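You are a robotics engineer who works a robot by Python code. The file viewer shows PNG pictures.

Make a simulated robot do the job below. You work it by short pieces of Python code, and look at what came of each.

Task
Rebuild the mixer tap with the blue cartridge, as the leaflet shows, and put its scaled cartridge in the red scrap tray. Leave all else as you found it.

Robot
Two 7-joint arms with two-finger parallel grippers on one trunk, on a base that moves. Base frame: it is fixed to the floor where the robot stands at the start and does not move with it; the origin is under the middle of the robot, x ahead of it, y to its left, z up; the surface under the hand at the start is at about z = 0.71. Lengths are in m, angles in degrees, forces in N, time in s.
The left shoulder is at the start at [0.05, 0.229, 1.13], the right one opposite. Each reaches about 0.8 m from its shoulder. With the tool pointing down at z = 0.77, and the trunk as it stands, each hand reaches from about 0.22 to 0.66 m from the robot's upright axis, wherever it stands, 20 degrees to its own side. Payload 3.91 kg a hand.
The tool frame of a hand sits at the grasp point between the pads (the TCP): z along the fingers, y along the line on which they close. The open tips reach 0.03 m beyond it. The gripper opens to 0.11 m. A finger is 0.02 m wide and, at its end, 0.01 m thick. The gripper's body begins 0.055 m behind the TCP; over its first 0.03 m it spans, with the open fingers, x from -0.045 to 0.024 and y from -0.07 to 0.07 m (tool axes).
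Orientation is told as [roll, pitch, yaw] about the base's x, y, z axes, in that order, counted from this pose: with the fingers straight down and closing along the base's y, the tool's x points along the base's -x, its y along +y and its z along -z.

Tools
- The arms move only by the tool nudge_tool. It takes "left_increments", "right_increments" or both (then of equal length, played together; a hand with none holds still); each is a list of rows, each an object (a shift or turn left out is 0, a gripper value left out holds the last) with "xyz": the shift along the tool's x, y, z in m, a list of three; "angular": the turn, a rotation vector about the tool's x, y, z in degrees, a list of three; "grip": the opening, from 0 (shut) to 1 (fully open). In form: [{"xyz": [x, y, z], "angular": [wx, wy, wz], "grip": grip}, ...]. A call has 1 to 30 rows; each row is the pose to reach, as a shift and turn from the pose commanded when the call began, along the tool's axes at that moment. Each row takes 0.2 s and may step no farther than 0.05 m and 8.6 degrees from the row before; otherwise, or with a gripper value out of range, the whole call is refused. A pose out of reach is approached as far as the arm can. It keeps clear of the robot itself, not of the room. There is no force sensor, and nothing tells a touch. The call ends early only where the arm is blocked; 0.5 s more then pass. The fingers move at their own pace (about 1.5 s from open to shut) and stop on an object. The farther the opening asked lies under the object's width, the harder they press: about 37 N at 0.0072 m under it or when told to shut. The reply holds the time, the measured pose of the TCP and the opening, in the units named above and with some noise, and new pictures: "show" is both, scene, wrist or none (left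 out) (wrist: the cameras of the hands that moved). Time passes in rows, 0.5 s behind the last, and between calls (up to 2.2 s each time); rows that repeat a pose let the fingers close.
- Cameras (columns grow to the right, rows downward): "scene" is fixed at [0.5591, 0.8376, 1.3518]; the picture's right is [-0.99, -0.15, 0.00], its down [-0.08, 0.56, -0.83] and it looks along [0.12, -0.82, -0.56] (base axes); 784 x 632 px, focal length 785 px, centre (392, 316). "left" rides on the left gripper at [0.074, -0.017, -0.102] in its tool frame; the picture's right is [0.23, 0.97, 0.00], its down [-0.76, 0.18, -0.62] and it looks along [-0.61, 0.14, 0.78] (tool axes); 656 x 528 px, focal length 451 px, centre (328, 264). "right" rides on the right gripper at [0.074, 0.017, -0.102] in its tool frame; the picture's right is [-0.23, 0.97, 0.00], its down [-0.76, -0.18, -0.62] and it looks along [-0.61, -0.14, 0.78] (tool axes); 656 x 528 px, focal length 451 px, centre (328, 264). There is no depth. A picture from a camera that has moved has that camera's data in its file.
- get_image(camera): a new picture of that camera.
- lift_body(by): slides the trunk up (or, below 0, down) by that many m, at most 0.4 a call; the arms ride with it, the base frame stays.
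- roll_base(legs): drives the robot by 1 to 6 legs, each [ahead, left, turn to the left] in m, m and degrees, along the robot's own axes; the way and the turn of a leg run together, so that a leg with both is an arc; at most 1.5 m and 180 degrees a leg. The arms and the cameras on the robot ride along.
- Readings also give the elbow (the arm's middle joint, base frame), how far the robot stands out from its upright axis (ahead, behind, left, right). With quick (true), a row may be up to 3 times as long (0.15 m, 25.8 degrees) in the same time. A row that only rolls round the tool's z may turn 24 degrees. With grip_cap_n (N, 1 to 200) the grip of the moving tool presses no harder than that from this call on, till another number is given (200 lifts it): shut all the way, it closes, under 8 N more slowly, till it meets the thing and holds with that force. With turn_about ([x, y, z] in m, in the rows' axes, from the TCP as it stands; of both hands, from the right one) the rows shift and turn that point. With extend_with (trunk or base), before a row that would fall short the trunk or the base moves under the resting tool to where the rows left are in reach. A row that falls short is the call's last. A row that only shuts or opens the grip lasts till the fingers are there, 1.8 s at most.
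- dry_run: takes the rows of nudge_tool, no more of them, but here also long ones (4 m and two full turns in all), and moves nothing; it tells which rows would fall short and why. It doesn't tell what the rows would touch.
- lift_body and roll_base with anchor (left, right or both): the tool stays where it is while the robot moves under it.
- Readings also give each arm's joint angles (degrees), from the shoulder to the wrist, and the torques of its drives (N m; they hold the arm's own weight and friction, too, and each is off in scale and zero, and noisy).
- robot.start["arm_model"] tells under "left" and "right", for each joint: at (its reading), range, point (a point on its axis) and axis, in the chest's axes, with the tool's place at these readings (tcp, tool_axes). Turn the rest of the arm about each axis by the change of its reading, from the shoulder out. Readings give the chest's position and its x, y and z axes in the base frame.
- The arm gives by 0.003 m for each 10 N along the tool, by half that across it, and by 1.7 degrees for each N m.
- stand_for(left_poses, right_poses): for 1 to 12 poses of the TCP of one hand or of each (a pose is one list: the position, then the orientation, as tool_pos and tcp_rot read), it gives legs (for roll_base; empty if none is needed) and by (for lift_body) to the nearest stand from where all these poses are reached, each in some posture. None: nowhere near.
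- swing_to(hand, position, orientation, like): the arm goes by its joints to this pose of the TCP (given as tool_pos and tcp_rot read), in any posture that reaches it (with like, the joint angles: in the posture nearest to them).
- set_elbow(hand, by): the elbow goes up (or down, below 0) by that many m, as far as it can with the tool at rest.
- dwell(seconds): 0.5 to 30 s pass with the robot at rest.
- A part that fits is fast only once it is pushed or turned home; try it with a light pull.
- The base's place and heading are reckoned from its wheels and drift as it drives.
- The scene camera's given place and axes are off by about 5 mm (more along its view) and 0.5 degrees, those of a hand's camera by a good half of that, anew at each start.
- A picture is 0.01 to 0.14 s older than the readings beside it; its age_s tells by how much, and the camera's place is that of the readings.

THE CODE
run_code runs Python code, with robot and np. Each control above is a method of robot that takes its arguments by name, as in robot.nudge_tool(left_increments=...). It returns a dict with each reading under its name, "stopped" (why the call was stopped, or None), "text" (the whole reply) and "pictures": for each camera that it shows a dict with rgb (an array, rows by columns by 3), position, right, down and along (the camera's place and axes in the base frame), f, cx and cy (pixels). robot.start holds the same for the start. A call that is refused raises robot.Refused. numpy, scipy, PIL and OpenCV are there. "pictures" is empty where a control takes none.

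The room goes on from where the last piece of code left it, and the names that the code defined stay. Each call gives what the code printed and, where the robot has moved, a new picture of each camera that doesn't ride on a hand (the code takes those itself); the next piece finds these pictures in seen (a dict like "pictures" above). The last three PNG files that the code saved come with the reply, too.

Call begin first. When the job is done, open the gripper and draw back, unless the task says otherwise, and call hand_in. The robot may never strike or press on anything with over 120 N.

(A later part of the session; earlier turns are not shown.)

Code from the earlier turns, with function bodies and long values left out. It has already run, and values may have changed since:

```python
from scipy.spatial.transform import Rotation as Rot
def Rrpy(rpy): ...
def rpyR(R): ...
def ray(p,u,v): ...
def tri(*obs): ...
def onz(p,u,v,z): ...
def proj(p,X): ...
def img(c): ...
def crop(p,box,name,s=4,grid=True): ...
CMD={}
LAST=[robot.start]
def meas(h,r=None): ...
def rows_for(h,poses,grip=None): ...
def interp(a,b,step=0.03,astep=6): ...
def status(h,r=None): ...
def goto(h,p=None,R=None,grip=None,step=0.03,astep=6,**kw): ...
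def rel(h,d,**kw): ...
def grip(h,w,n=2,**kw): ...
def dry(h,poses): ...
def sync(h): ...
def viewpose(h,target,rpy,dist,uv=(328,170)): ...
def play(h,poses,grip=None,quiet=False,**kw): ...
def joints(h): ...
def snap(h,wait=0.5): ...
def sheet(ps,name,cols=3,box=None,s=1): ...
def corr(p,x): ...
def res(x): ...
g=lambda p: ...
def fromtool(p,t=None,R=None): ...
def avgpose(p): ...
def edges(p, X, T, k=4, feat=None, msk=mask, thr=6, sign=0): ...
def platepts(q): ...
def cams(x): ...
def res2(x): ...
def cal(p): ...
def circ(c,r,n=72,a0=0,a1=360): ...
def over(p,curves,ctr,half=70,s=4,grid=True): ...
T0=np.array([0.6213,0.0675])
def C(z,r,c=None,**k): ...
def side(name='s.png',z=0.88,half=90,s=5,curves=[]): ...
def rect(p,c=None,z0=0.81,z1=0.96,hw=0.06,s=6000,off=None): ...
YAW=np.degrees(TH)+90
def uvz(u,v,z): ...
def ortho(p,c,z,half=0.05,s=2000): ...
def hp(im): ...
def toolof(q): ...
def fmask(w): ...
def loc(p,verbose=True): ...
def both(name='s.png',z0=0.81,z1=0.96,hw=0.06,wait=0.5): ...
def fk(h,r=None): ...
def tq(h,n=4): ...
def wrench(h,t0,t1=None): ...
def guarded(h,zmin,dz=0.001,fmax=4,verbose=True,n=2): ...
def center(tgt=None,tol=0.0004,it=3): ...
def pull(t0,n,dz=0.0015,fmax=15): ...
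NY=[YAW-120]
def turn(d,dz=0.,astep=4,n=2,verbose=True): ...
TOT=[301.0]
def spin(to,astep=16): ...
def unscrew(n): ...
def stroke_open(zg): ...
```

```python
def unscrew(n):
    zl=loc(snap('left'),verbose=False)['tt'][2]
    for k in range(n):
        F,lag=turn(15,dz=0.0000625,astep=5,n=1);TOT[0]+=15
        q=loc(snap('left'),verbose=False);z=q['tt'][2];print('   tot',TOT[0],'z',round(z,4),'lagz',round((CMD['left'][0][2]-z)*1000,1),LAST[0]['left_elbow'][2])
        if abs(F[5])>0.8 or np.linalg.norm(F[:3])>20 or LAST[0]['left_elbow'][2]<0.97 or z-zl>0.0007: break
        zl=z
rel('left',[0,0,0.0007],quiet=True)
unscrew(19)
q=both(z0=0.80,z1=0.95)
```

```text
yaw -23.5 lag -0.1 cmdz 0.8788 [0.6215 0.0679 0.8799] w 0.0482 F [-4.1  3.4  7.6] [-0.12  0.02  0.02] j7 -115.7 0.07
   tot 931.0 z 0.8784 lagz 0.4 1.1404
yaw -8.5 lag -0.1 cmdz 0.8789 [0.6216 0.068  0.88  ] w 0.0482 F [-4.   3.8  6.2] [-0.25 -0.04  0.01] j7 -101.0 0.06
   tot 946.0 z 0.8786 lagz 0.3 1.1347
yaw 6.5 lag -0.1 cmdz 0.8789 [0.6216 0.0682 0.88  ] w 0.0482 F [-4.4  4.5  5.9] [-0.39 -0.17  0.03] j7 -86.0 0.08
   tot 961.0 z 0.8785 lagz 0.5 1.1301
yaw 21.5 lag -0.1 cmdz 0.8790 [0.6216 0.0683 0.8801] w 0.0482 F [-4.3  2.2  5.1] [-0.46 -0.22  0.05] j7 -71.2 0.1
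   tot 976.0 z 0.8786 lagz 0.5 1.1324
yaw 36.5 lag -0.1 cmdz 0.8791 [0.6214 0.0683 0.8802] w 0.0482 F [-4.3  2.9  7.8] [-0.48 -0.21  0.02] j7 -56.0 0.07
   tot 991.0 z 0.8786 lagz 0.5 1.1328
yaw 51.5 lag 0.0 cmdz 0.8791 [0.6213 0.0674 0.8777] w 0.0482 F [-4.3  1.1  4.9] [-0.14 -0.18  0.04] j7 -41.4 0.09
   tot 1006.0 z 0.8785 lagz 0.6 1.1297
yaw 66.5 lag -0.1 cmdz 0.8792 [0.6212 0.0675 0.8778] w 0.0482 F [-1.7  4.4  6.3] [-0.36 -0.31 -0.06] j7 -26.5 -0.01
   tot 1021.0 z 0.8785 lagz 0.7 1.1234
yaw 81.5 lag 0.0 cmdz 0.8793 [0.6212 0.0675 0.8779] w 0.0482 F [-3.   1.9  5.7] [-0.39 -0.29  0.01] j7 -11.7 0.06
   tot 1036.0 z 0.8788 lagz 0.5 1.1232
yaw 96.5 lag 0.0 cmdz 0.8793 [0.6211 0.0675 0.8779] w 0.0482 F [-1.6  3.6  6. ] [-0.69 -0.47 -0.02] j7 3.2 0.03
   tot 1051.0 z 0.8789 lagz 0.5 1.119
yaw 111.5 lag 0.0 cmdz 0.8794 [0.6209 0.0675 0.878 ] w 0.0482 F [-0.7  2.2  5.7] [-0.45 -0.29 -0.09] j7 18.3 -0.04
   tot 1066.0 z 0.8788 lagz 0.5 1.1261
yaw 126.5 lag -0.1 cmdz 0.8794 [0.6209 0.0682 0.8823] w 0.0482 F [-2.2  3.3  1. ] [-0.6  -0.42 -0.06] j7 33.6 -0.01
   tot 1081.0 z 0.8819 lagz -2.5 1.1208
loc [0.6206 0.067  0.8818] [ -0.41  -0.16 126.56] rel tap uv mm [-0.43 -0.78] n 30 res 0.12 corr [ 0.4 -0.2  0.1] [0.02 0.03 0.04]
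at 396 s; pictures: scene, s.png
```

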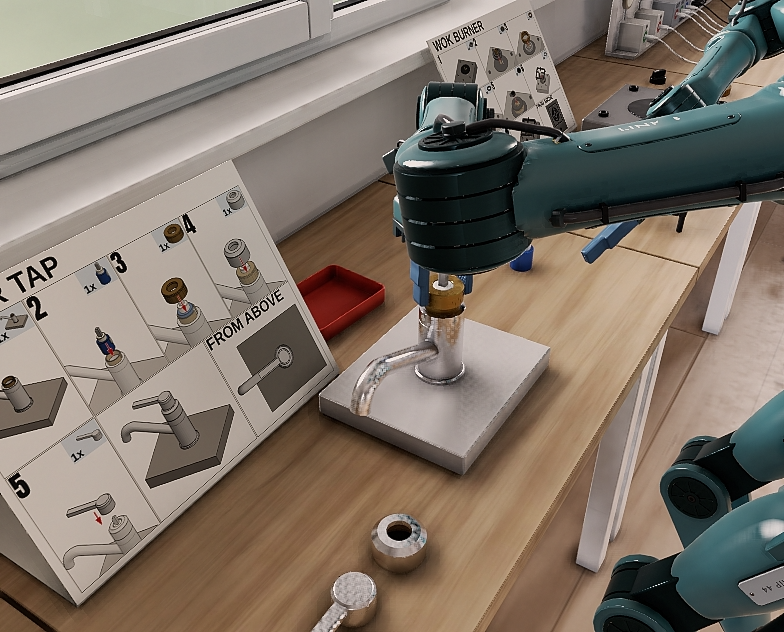

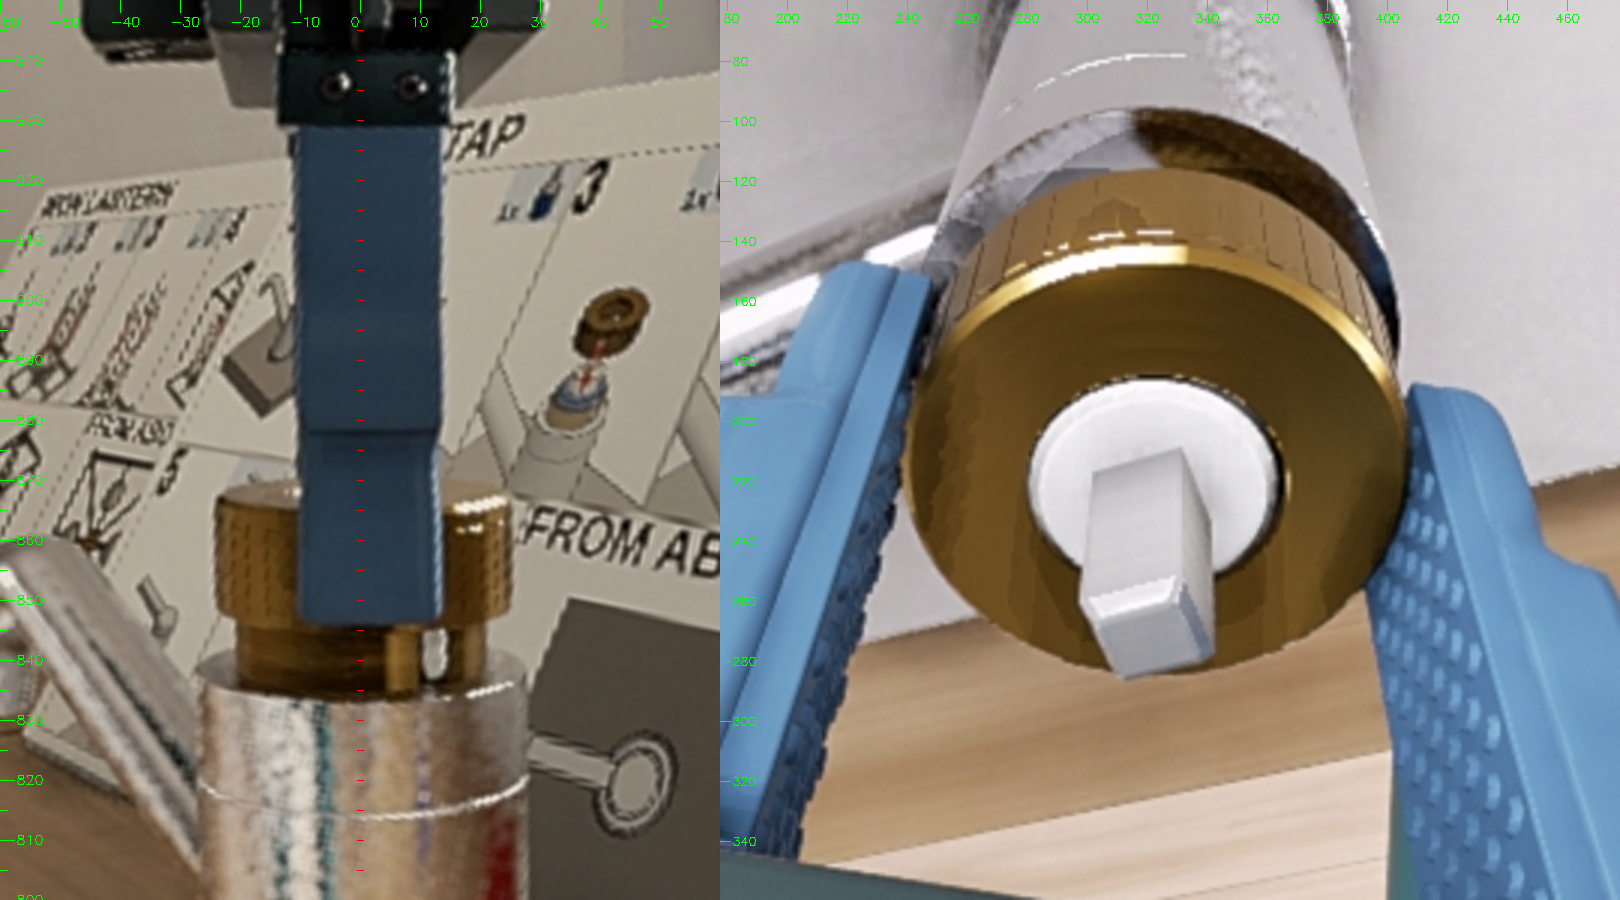

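```python
NUTFREE=dict(yaw=NY[0],z=0.8789)
def resync(q=None):
    q=q or loc(snap('left'),verbose=False);d=q['tt']-CMD['left'][0]
    CMD['left']=(q['tt'].copy(),CMD['left'][1]);print('resync mm',np.round(d*1000,1))
resync()
rel('left',[*(T0-CMD['left'][0][:2]),0],quiet=True)
t0=tq('left');pull(t0,4,dz=0.002,fmax=8)
goto('left',[*T0,0.91],step=0.003);print(np.round(wrench('left',t0),1))
goto('left',[*T0,0.95],step=0.008);spin(YAW);q=both(z0=0.81,z1=0.96);NUTREF=q
```

```text
resync mm [-0.6  0.1  2.2]
cmd z 0.8836 [0.6199 0.0676 0.8825] 0.0482 F [2.2 1.6 1. ] [-0.22 -0.08  0.02]
cmd z 0.8856 [0.6231 0.068  0.8862] 0.0482 F [-0.2 -1.2 -0. ] [0.14 0.07 0.01]
cmd z 0.8876 [0.6205 0.0678 0.887 ] 0.0482 F [-0.3  1.   0.4] [-0.25  0.03  0.01]
cmd z 0.8896 [0.6202 0.068  0.8893] 0.0482 F [-0.7  0.2  0.6] [-0.11 -0.04  0.01]
left t 406.5 pos [0.6221 0.0678 0.911 ] rot [-0.3, 0.0, 126.5] w 0.0482 err mm [0.8 0.3 1. ] deg [ 0.2 -0.2 -0. ] stop None
[ 0.4  0.2  0.6 -0.1  0.3  0. ]
left t 407.9 pos [0.6211 0.0671 0.9503] rot [-0.3, 0.0, 126.5] w 0.0482 err mm [-0.2 -0.4  0.3] deg [ 0.2 -0.2 -0. ] stop None
loc [0.6215 0.0668 0.9498] [ 0.13 -0.23 66.72] rel tap uv mm [ 0.5  -0.53] n 25 res 0.06 corr [-0.2 -0.1  0.3] [-0.   -0.02 -0.01]
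at 410 s; pictures: scene, s.png
```

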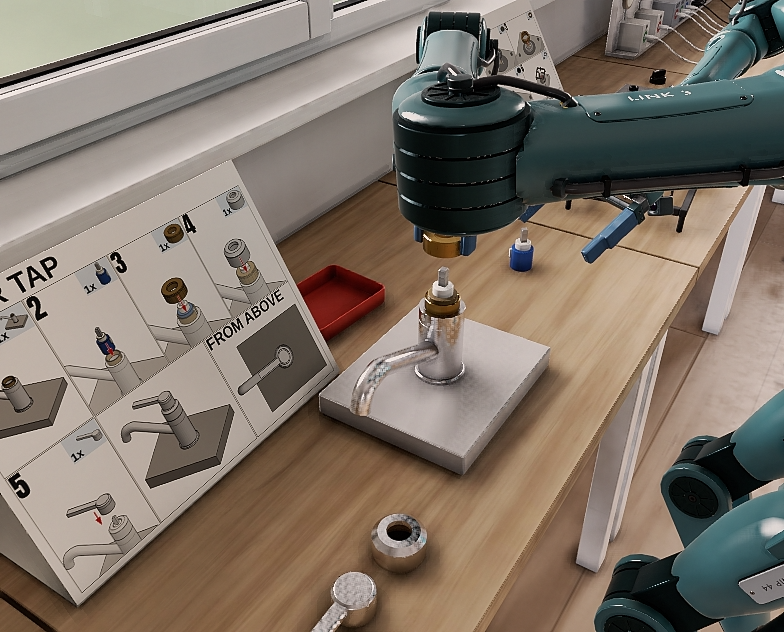

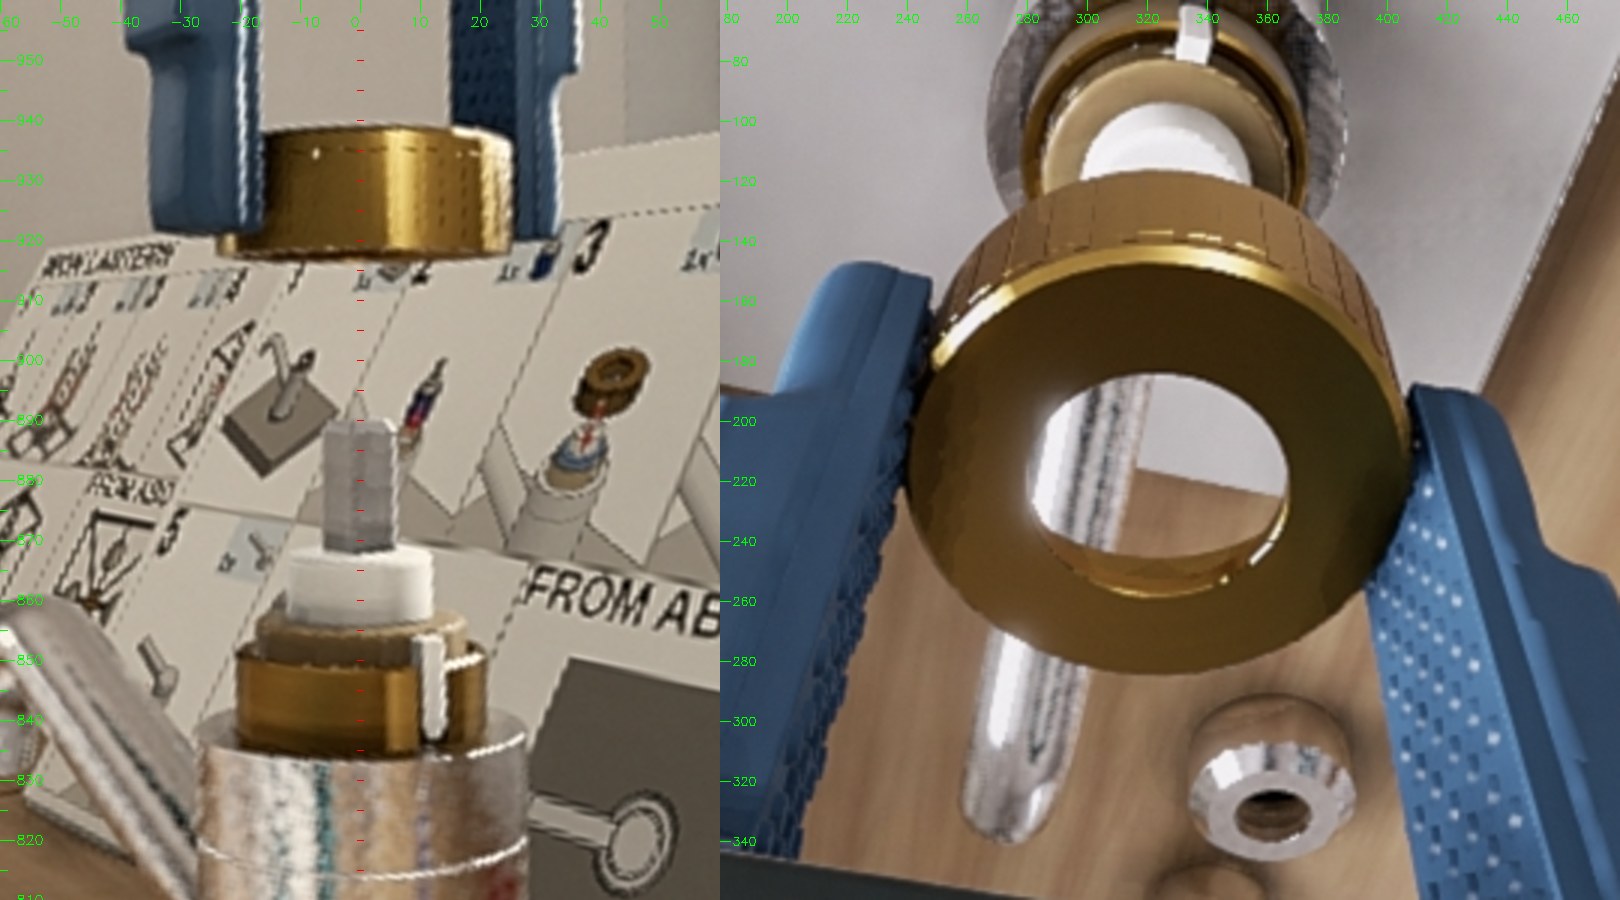

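```python
goto('left',uvz(0.425,0.48,0.95),[0,0,YAW]);goto('left',uvz(0.425,0.48,0.79));goto('left',uvz(0.425,0.48,0.749),step=0.012)
hit=guarded('left',0.738,fmax=2.5);print(hit)
if hit:
    rel('left',[0,0,0.0007]);PN=CMD['left'][0].copy()
    for w in (0.049,0.054): grip('left',w,n=2,quiet=True)
    grip('left',0.072);b=snap('left');NUTPARK=b
    rel('left',[0,0,0.06],step=0.015);c=snap('left')
    sheet([b,c],'a.png',cols=2,box=(178,60,478,360),s=2)
    goto('left',uvz(0.425,0.48,0.95),grip=0.05/0.11)
    goto('left',[*T0,0.95]);center();resync();q=both(z0=0.81,z1=0.96);OLDTOP=q
```

```text
left t 411.6 pos [0.5803 0.269  0.9499] rot [0.2, -0.2, 66.7] w 0.0482 err mm [-0.6 -2.2 -0.1] deg [0.3 0.1 0.2] stop None
left t 413.2 pos [0.5824 0.2718 0.7896] rot [0.1, -0.2, 66.6] w 0.0482 err mm [ 1.5  0.6 -0.4] deg [0.2 0.  0.1] stop None
left t 414.4 pos [0.582  0.2713 0.7497] rot [0.0, -0.2, 66.6] w 0.0482 err mm [1.1 0.1 0.7] deg [ 0.2 -0.1  0.1] stop None
cmd z 0.7480 meas [0.5819 0.2715 0.7495] F [ 0.2 -1.2 -1.4] [0.22 0.01 0.02]
cmd z 0.7470 meas [0.5804 0.2712 0.7471] F [-0.3 -0.3  0. ] [ 0.04 -0.07  0.  ]
cmd z 0.7460 meas [0.5818 0.271  0.7457] F [ 0.  -0.6 -0.3] [ 0.11 -0.02  0.01]
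cmd z 0.7450 meas [0.5818 0.271  0.7457] F [-0.4 -0.5 -0.2] [ 0.09 -0.09 -0.  ]
cmd z 0.7440 meas [0.5814 0.2716 0.7433] F [-0.5 -0.4 -0.1] [ 0.09 -0.12 -0.  ]
cmd z 0.7430 meas [0.5819 0.2707 0.7433] F [-0.3 -0.3  0. ] [ 0.05 -0.07 -0.01]
cmd z 0.7420 meas [0.5819 0.2707 0.7433] F [ 0.1  0.  -0.4] [-0.   -0.02  0.  ]
cmd z 0.7410 meas [0.582  0.2707 0.7429] F [-0.8 -0.1 -2.2] [-0.06 -0.07  0.01]
cmd z 0.7400 meas [0.582  0.2707 0.7429] F [ 0.1 -0.4 -5.7] [-0.21  0.05 -0.04]
True
left t 429.0 pos [0.5803 0.2701 0.7437] rot [0.1, -0.2, 66.6] w 0.0482 err mm [-0.6 -1.1  3. ] deg [0.2 0.  0.1] stop None
left t 431.5 pos [0.5817 0.2723 0.7411] rot [0.2, -0.2, 66.6] w 0.0716 err mm [0.8 1.1 0.4] deg [0.3 0.1 0.1] stop None
left t 433.2 pos [0.5809 0.2712 0.8016] rot [0.1, -0.2, 66.6] w 0.0716 err mm [-0.   0.   0.9] deg [0.2 0.  0.1] stop None
left t 435.2 pos [0.5828 0.2722 0.9489] rot [0.0, -0.2, 66.6] w 0.0497 err mm [ 1.9  1.  -1.1] deg [ 0.2 -0.1  0.1] stop None
left t 437.0 pos [0.6215 0.0673 0.949 ] rot [0.1, -0.3, 66.9] w 0.0497 err mm [ 0.2 -0.2 -1. ] deg [ 0.3 -0.   0.4] stop None
loc [0.6215 0.0674 0.9486] [-0.03 -0.21 66.64] rel tap uv mm [0.22 0.02] n 31 res 0.08 corr [-0.  -0.3  0.3] [ 0.03 -0.   -0.01]
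resync mm [ 0.1  0.  -1.5]
loc [0.6214 0.0675 0.9485] [-0.02 -0.2  66.64] rel tap uv mm [0.12 0.09] n 30 res 0.1 corr [ 0.  -0.3  0.2] [ 0.03  0.   -0.01]
at 438 s; pictures: scene, a.png, s.png
```

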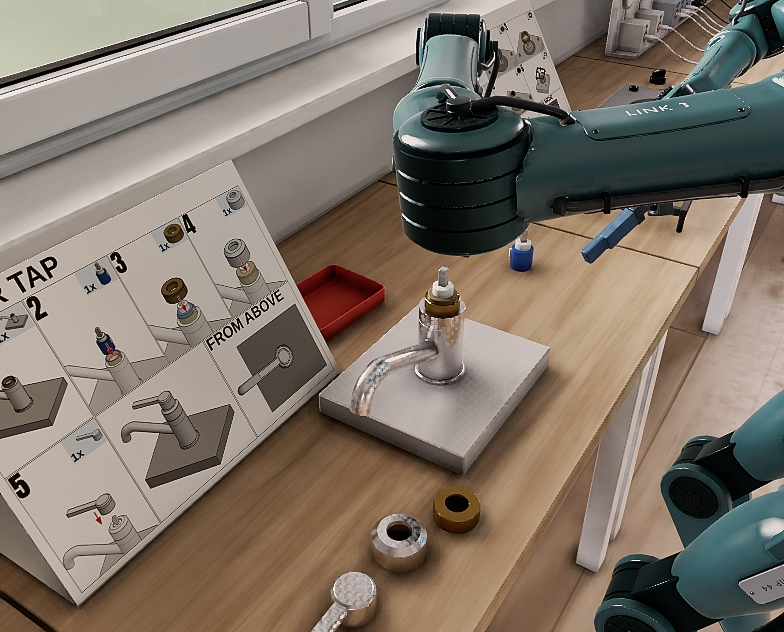

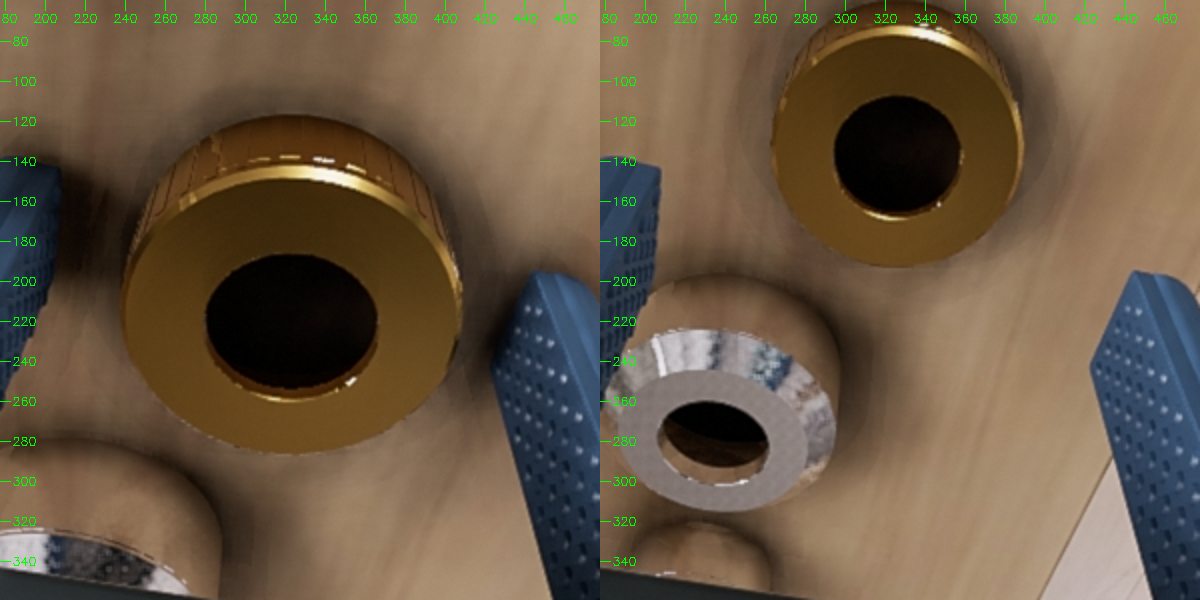

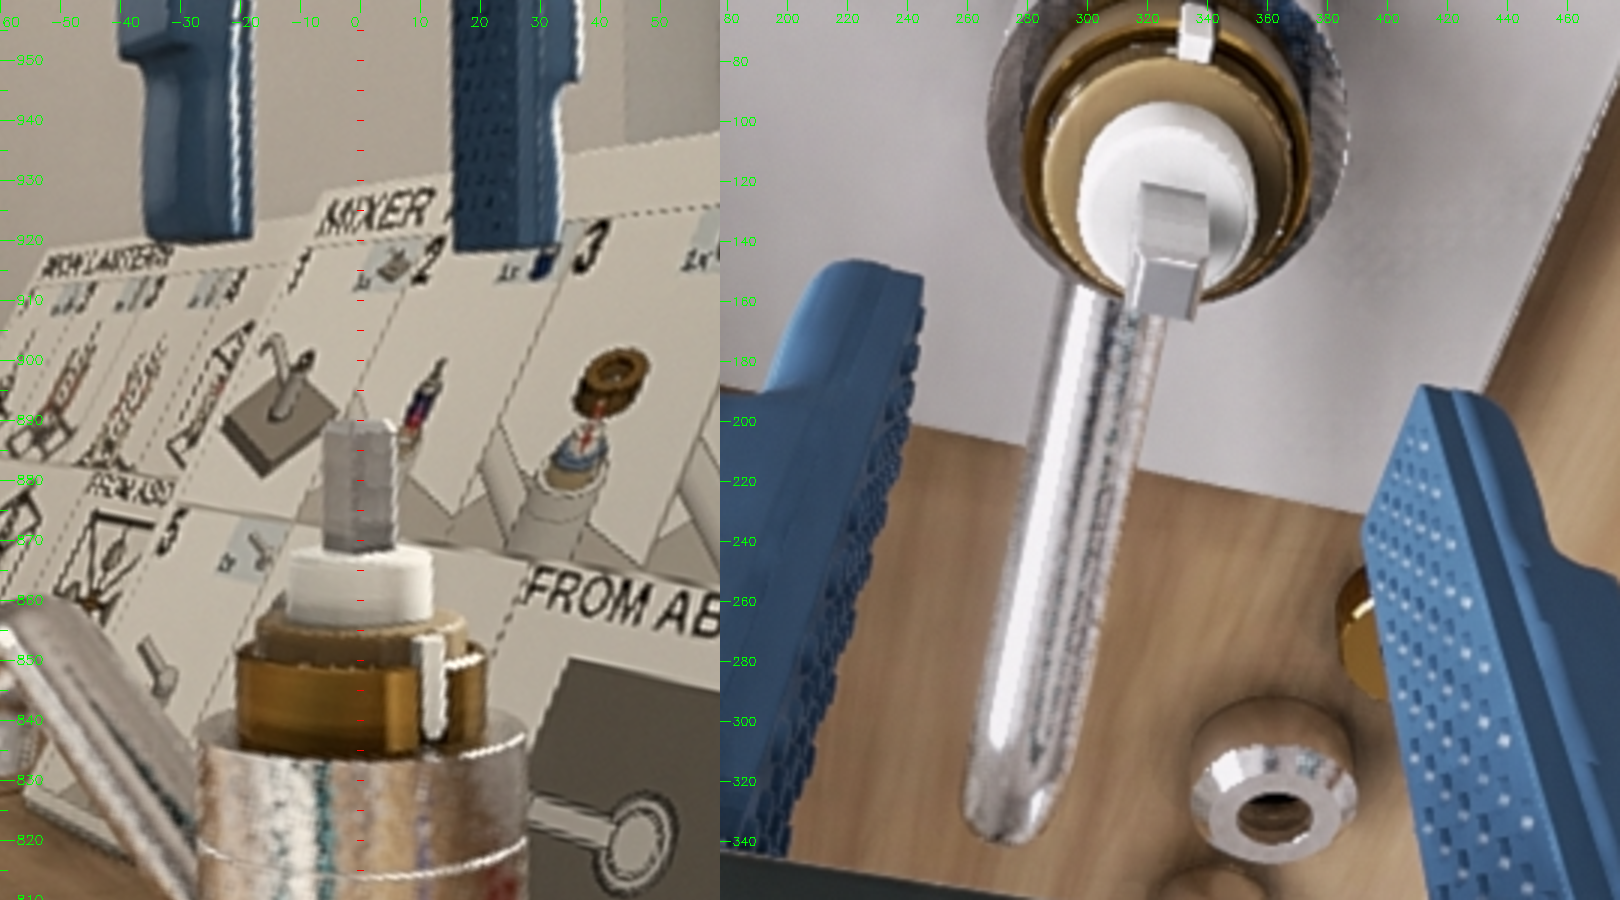

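```python
def level(yaw):
    # re-estimate the commanded orientation from the camera, then square the tool
    q=loc(snap('left'),verbose=False);CMD['left']=(q['tt'].copy(),q['RR']);goto('left',R=[0,0,yaw],quiet=True);NY[0]=yaw
level(YAW)
goto('left',[*T0,0.92],grip=0.04/0.11,step=0.012);goto('left',[*T0,0.9005],step=0.007);center();q=both('a.png',z0=0.81,z1=0.96);OLD_OPEN=q
grip('left',0.0,n=3);q=both('b.png',z0=0.81,z1=0.96);OLD0=q;t0=tq('left')
pull(t0,6,fmax=15)
q=both(z0=0.81,z1=0.96)
```

```text
left t 440.4 pos [0.6202 0.0684 0.9219] rot [0.0, -0.2, 66.6] w 0.04 err mm [-1.1  0.9  1.9] deg [ 0.2 -0.1  0.1] stop None
left t 441.3 pos [0.621  0.068  0.9023] rot [0.0, -0.2, 66.6] w 0.04 err mm [-0.3  0.5  1.8] deg [ 0.2 -0.1  0.1] stop None
loc [0.6202 0.0681 0.9027] [ 0.01 -0.19 66.67] rel tap uv mm [-1.29  0.12] n 28 res 0.09 corr [ 0.3  0.1 -0.4] [0.02 0.02 0.03]
loc [0.6212 0.0671 0.9028] [-0.01 -0.19 66.63] rel tap uv mm [ 0.06 -0.39] n 28 res 0.11 corr [-0.2  0.   0.3] [-0.02 -0.01 -0.01]
loc [0.6212 0.0672 0.9027] [-0.01 -0.19 66.64] rel tap uv mm [ 0.05 -0.35] n 27 res 0.09 corr [-0.2 -0.   0.4] [-0.02 -0.01 -0.03]
left t 444.5 pos [0.6215 0.0662 0.9027] rot [0.0, -0.2, 66.6] w 0.0079 err mm [-0.9 -0.7  2.2] deg [ 0.2 -0.1  0.1] stop None
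loc [0.6211 0.067  0.9027] [-0.01 -0.19 66.66] rel tap uv mm [ 0.03 -0.48] n 29 res 0.1 corr [-0.1 -0.1  0.4] [-0.01  0.   -0.04]
cmd z 0.9020 [0.6218 0.0675 0.9044] 0.0079 F [2.3 0.7 1.4] [-0.07 -0.21  0.  ]
cmd z 0.9035 [0.6217 0.0668 0.9045] 0.0079 F [2.2 2.1 1.8] [-0.28 -0.33 -0.01]
cmd z 0.9050 [0.6228 0.0677 0.906 ] 0.0079 F [ 2.6 -1.   1.6] [ 0.01 -0.34  0.02]
cmd z 0.9065 [0.6222 0.0676 0.9066] 0.0079 F [2.6 1.  1. ] [-0.14 -0.26 -0.01]
cmd z 0.9080 [0.6219 0.0671 0.9094] 0.0079 F [2.5 0.8 1.4] [-0.07 -0.28 -0.  ]
cmd z 0.9095 [0.622  0.0676 0.9108] 0.0079 F [ 0.8 -0.   0.5] [ 0.04 -0.14 -0.  ]
loc [0.6215 0.0675 0.911 ] [ 0.04 -0.1  66.62] rel tap uv mm [0.17 0.08] n 30 res 0.09 corr [-0.2 -0.1 -0.3] [ 0.02 -0.02 -0.01]
at 456 s; pictures: scene, a.png, b.png, s.png
```

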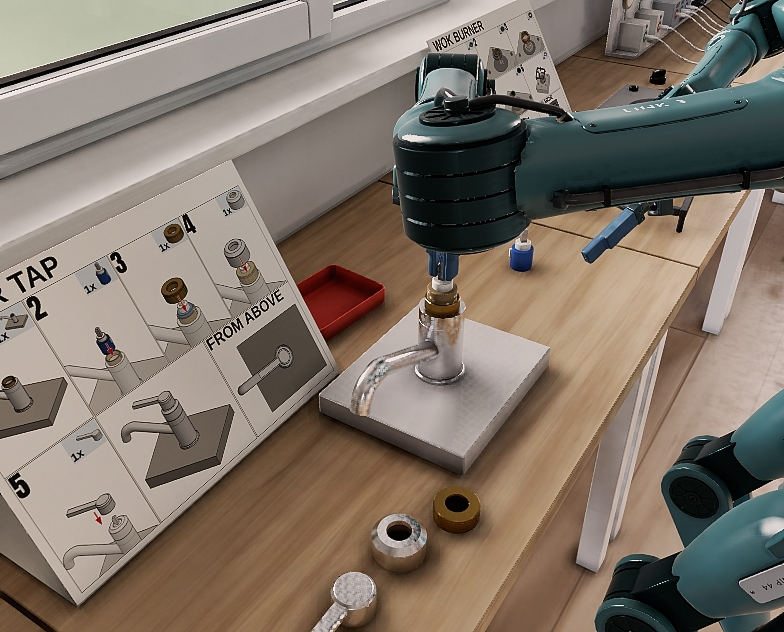

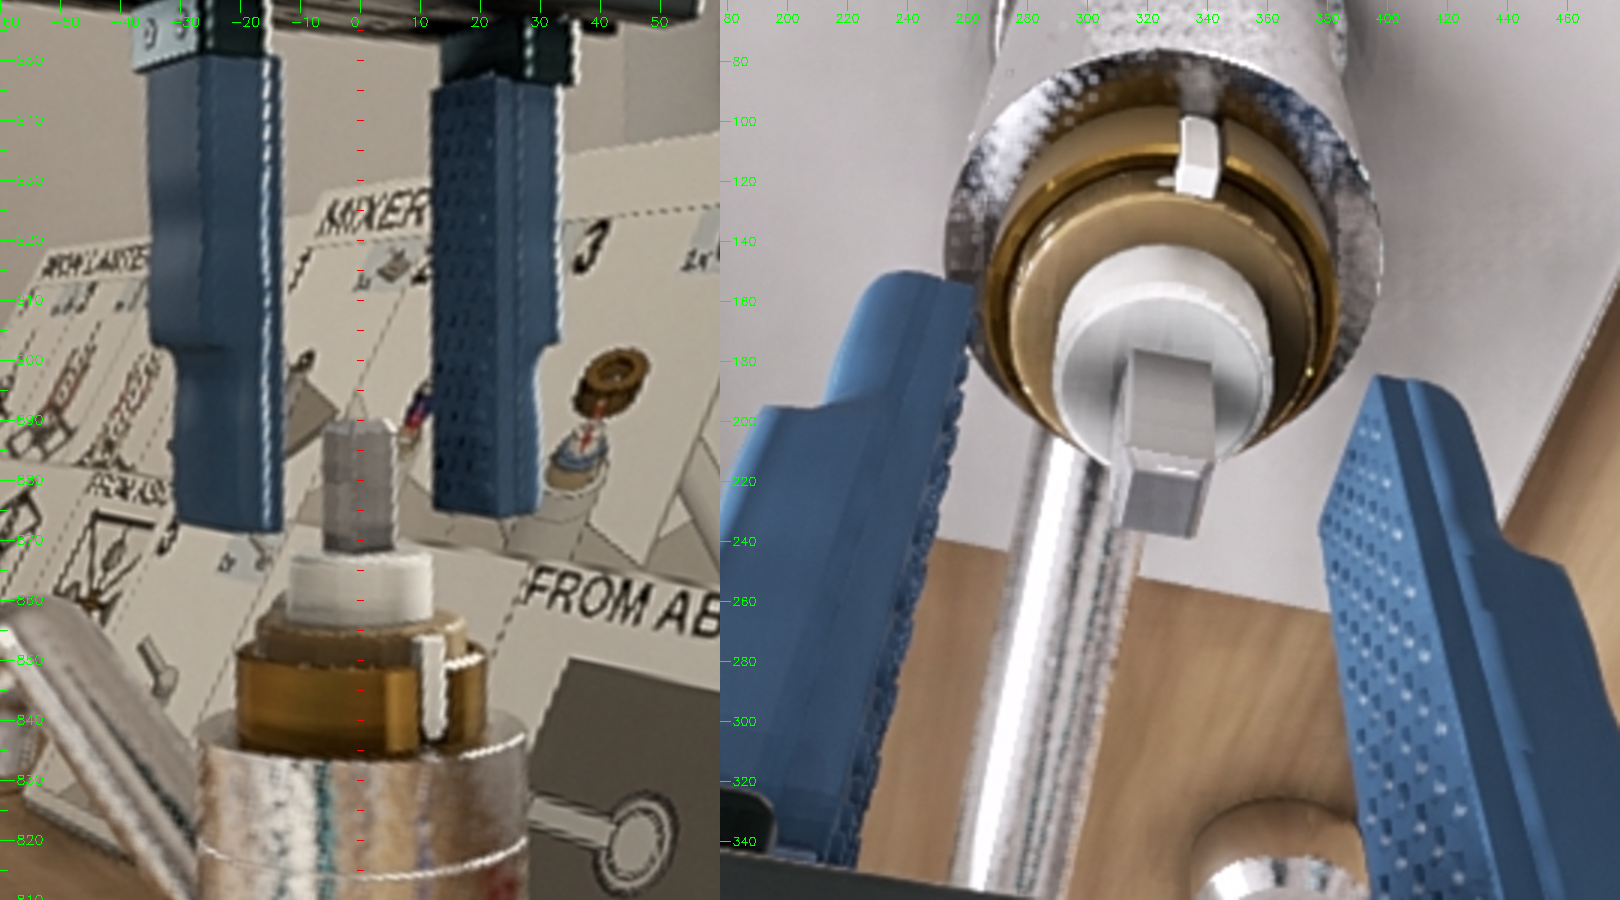

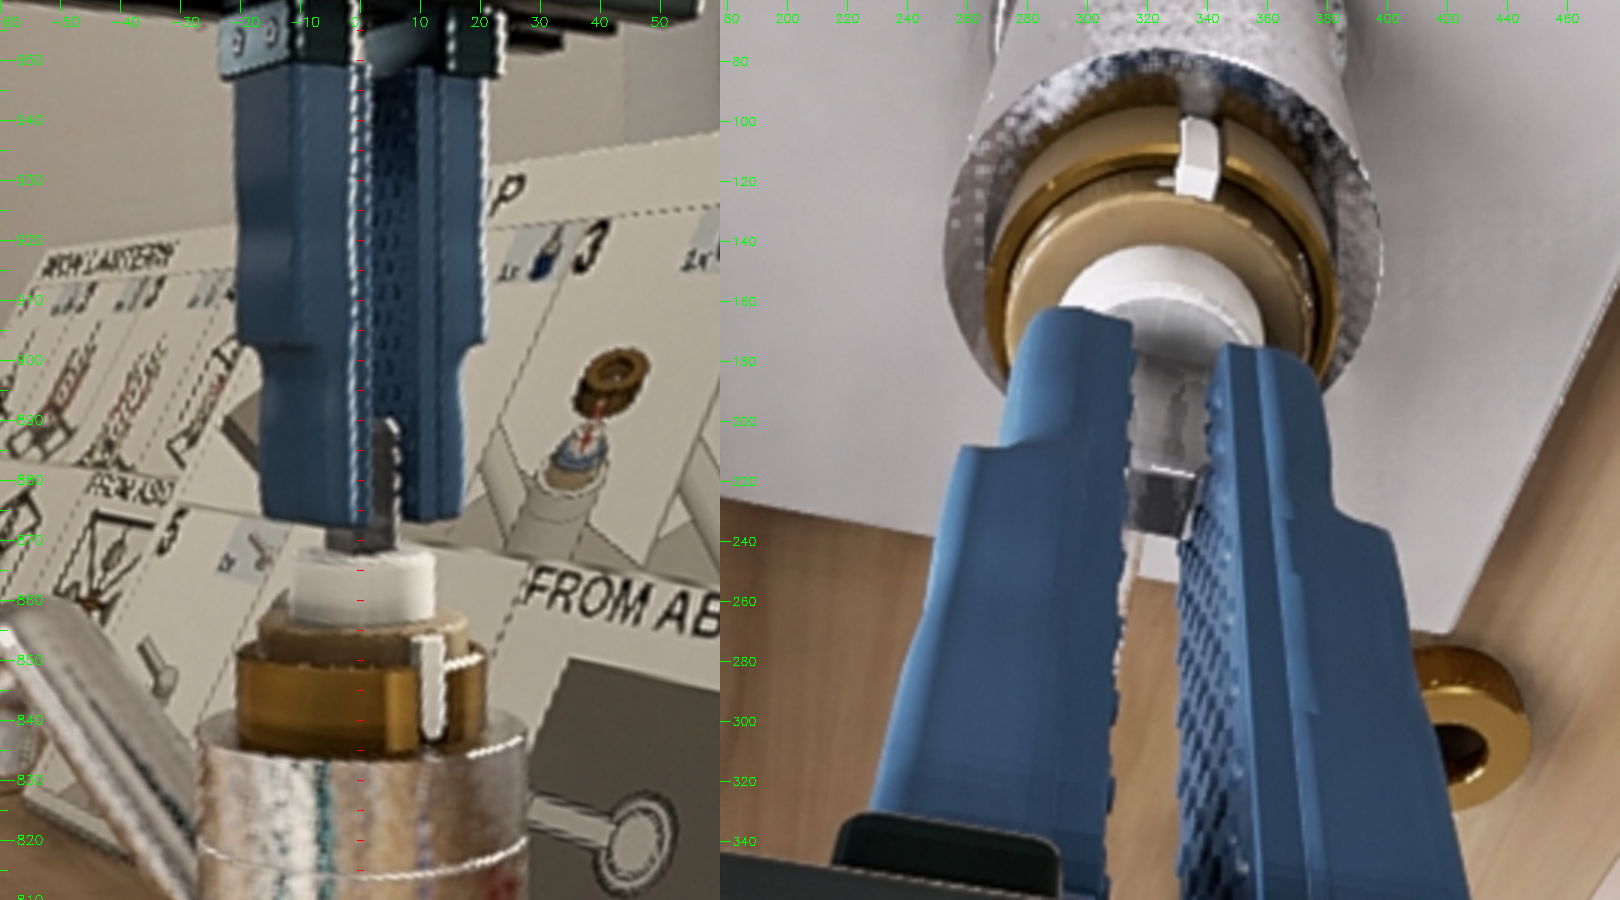

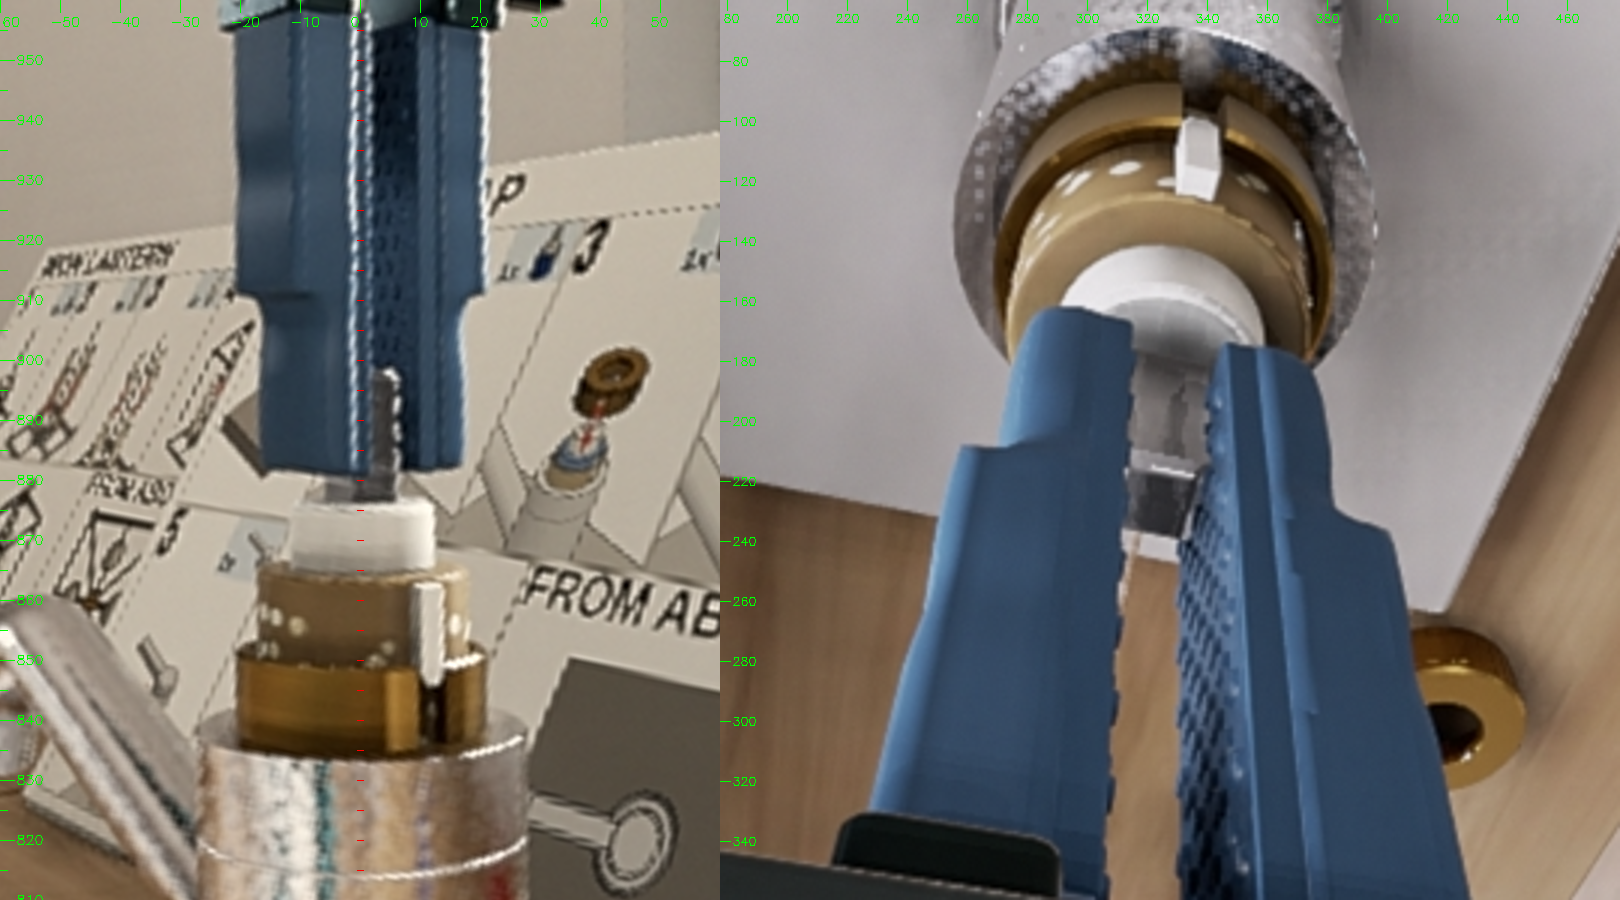

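```python
rel('left',[0,0,0.026],step=0.003);print(np.round(wrench('left',t0),1));q=both('a.png',z0=0.81,z1=0.96);OLDMID=q
rel('left',[0,0,0.03],step=0.006);q=both(z0=0.82,z1=0.97);OLDREF=q;OLDSIDE=both.s
```

```text
left t 458.5 pos [0.6231 0.0669 0.9371] rot [-0.1, -0.2, 66.6] w 0.0079 err mm [0.7 0.  1.6] deg [ 0.1 -0.2  0.1] stop None
[ 2.1 -2.2  0.8  0.5  0.5 -0. ]
loc [0.6226 0.0672 0.9363] [-0.07 -0.14 66.64] rel tap uv mm [1.27 0.22] n 30 res 0.1 corr [-0.1 -0.1 -0.2] [ 0.01  0.   -0.  ]
left t 460.5 pos [0.6226 0.0675 0.9663] rot [-0.1, -0.1, 66.6] w 0.0079 err mm [0.2 0.6 0.8] deg [ 0.1 -0.1  0.1] stop None
loc [0.622  0.0674 0.9666] [ 0.01 -0.21 66.61] rel tap uv mm [0.73 0.16] n 31 res 0.13 corr [ 0.5 -0.2 -0.1] [0.04 0.06 0.03]
at 461 s; pictures: scene, a.png, s.png
```

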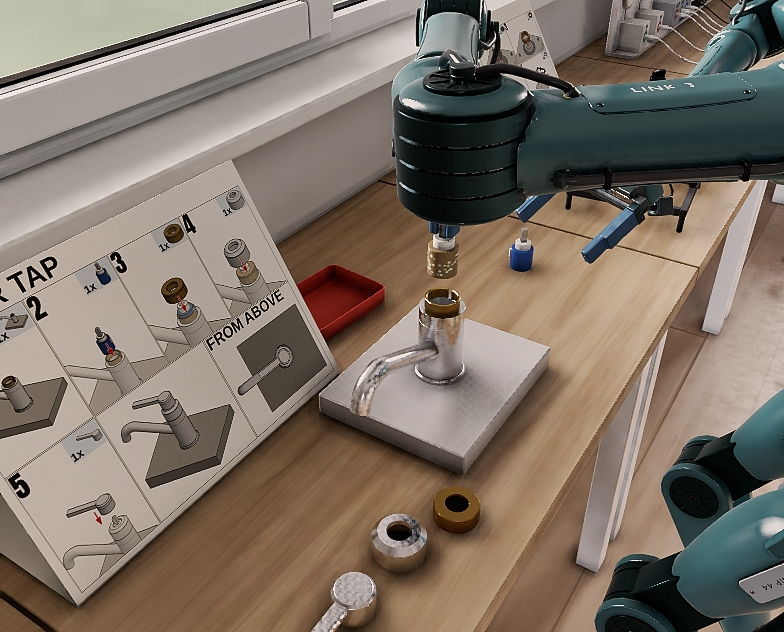

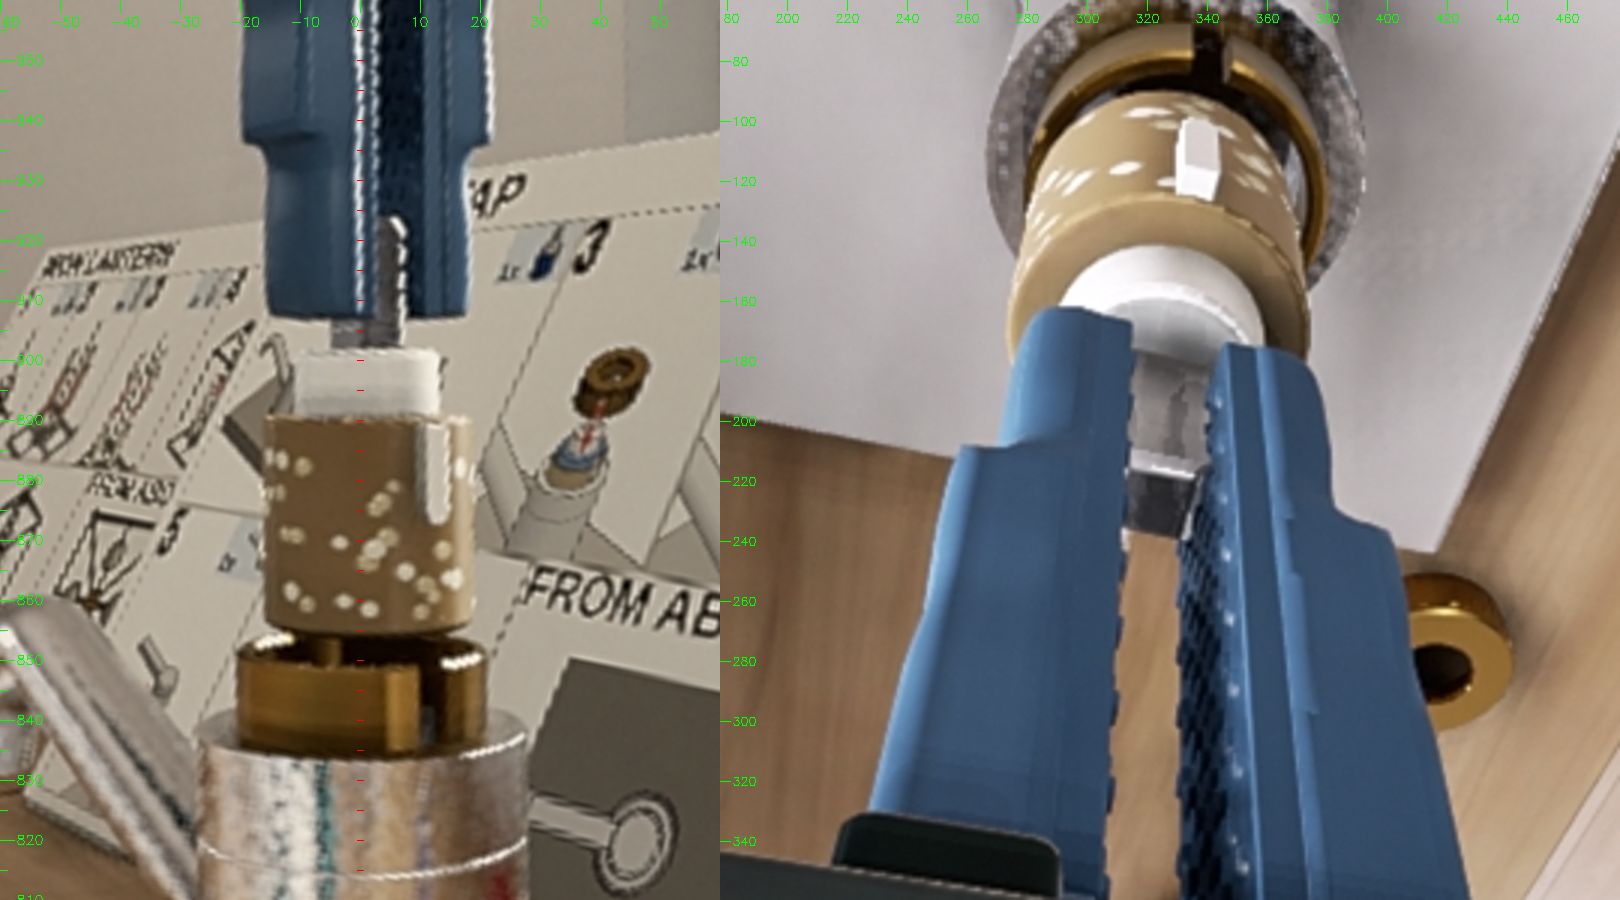

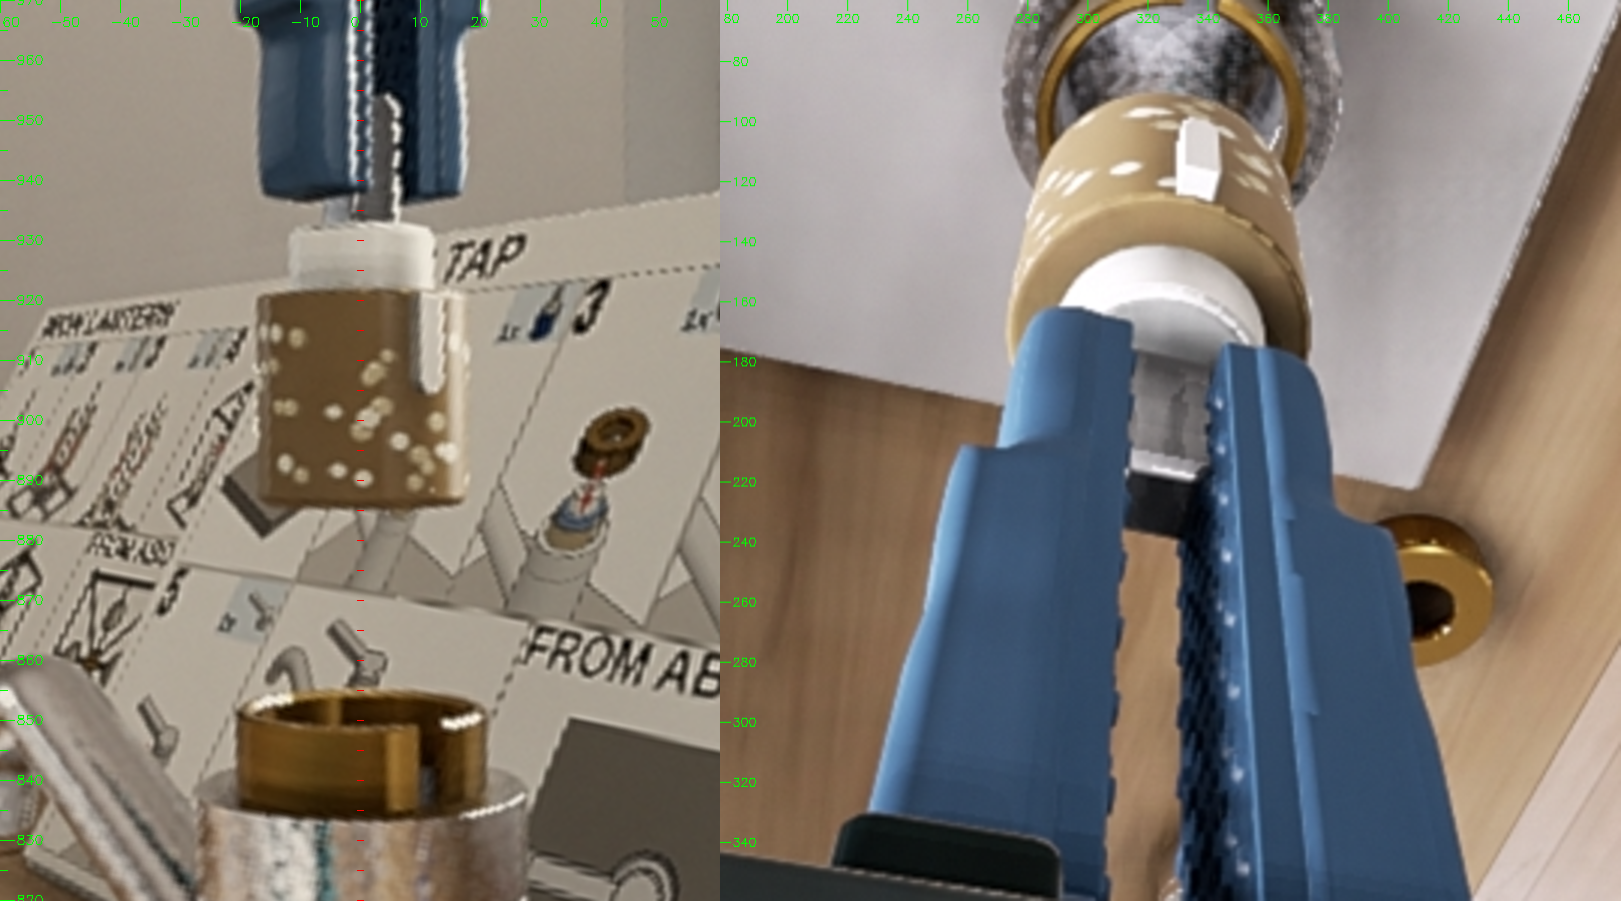

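```python
sync('right')
goto('right',[0.47,-0.11,0.98],[0,-35,20]);goto('right',[0.40,-0.27,1.03],[0,0,-25])
print(uvz(0.752,0.243,0.794))
for yaw in (YAW,YAW-90):
    dry('left',[(uvz(0.66,0.26,0.97),[0,0,yaw]),(uvz(0.752,0.243,0.90),[0,0,yaw]),(uvz(0.752,0.243,0.794),[0,0,yaw])])
    dry('left',[([0.518,-0.26,0.9],[0,0,yaw]),([0.518,-0.26,0.79],[0,0,yaw])])
print(LAST[0]['chest position'],LAST[0]['robot x, y, heading'])
```

```text
right t 463.0 pos [ 0.4683 -0.1096  0.9807] rot [0.3, -35.2, 20.0] w 0.1099 err mm [-1.7  0.4  0.7] deg [ 0.3 -0.1  0.2] stop None
right t 465.6 pos [ 0.3982 -0.2692  1.0305] rot [0.2, -0.2, -24.8] w 0.1099 err mm [-1.8  0.8  0.5] deg [ 0.1 -0.3  0.2] stop None
[ 0.7866 -0.0764  0.794 ]
left hand would fall short: row 2, 3 (row 2: the arm is stretched; short by 0.013 m and 0.0 degrees; no clear posture reaches the last pose from here; it does with the base 0.1 m ahead and 0.0 to the left; it does with the tool turned by [-12.0, -28.0, 0.0] degrees about the base axes; with extend_with the robot looks for a place from which the rows are in reach)
left hand would fall short: row 1, 2 (row 1: joint 2 at its end (1 is at the shoulder); short by 0.007 m and 0.0 degrees; no clear posture reaches the last pose from here; it does with the base 0.0 m ahead and -0.1 to the left; it does with the tool turned by [-28.0, -11.0, 0.0] degrees about the base axes; with extend_with the robot looks for a place from which the rows are in reach)
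left hand would fall short: row 2, 3 (row 2: the arm is stretched; short by 0.012 m and 0.0 degrees; no clear posture reaches the last pose from here; it does with the base 0.1 m ahead and 0.0 to the left; it does with the tool turned by [-12.0, -28.0, 0.0] degrees about the base axes; with extend_with the robot looks for a place from which the rows are in reach)
left hand would fall short: row 1, 2 (row 1: joint 2 at its end (1 is at the shoulder); short by 0.007 m and 2.0 degrees; no clear posture reaches the last pose from here; it does with the base 0.0 m ahead and -0.1 to the left; it does with the tool turned by [-28.0, -11.0, 0.0] degrees about the base axes; with extend_with the robot looks for a place from which the rows are in reach)
[0.147, 0.0996, 1.1709] [0.1457, 0.1002, -24.9]
at 466 s; pictures: scene
```

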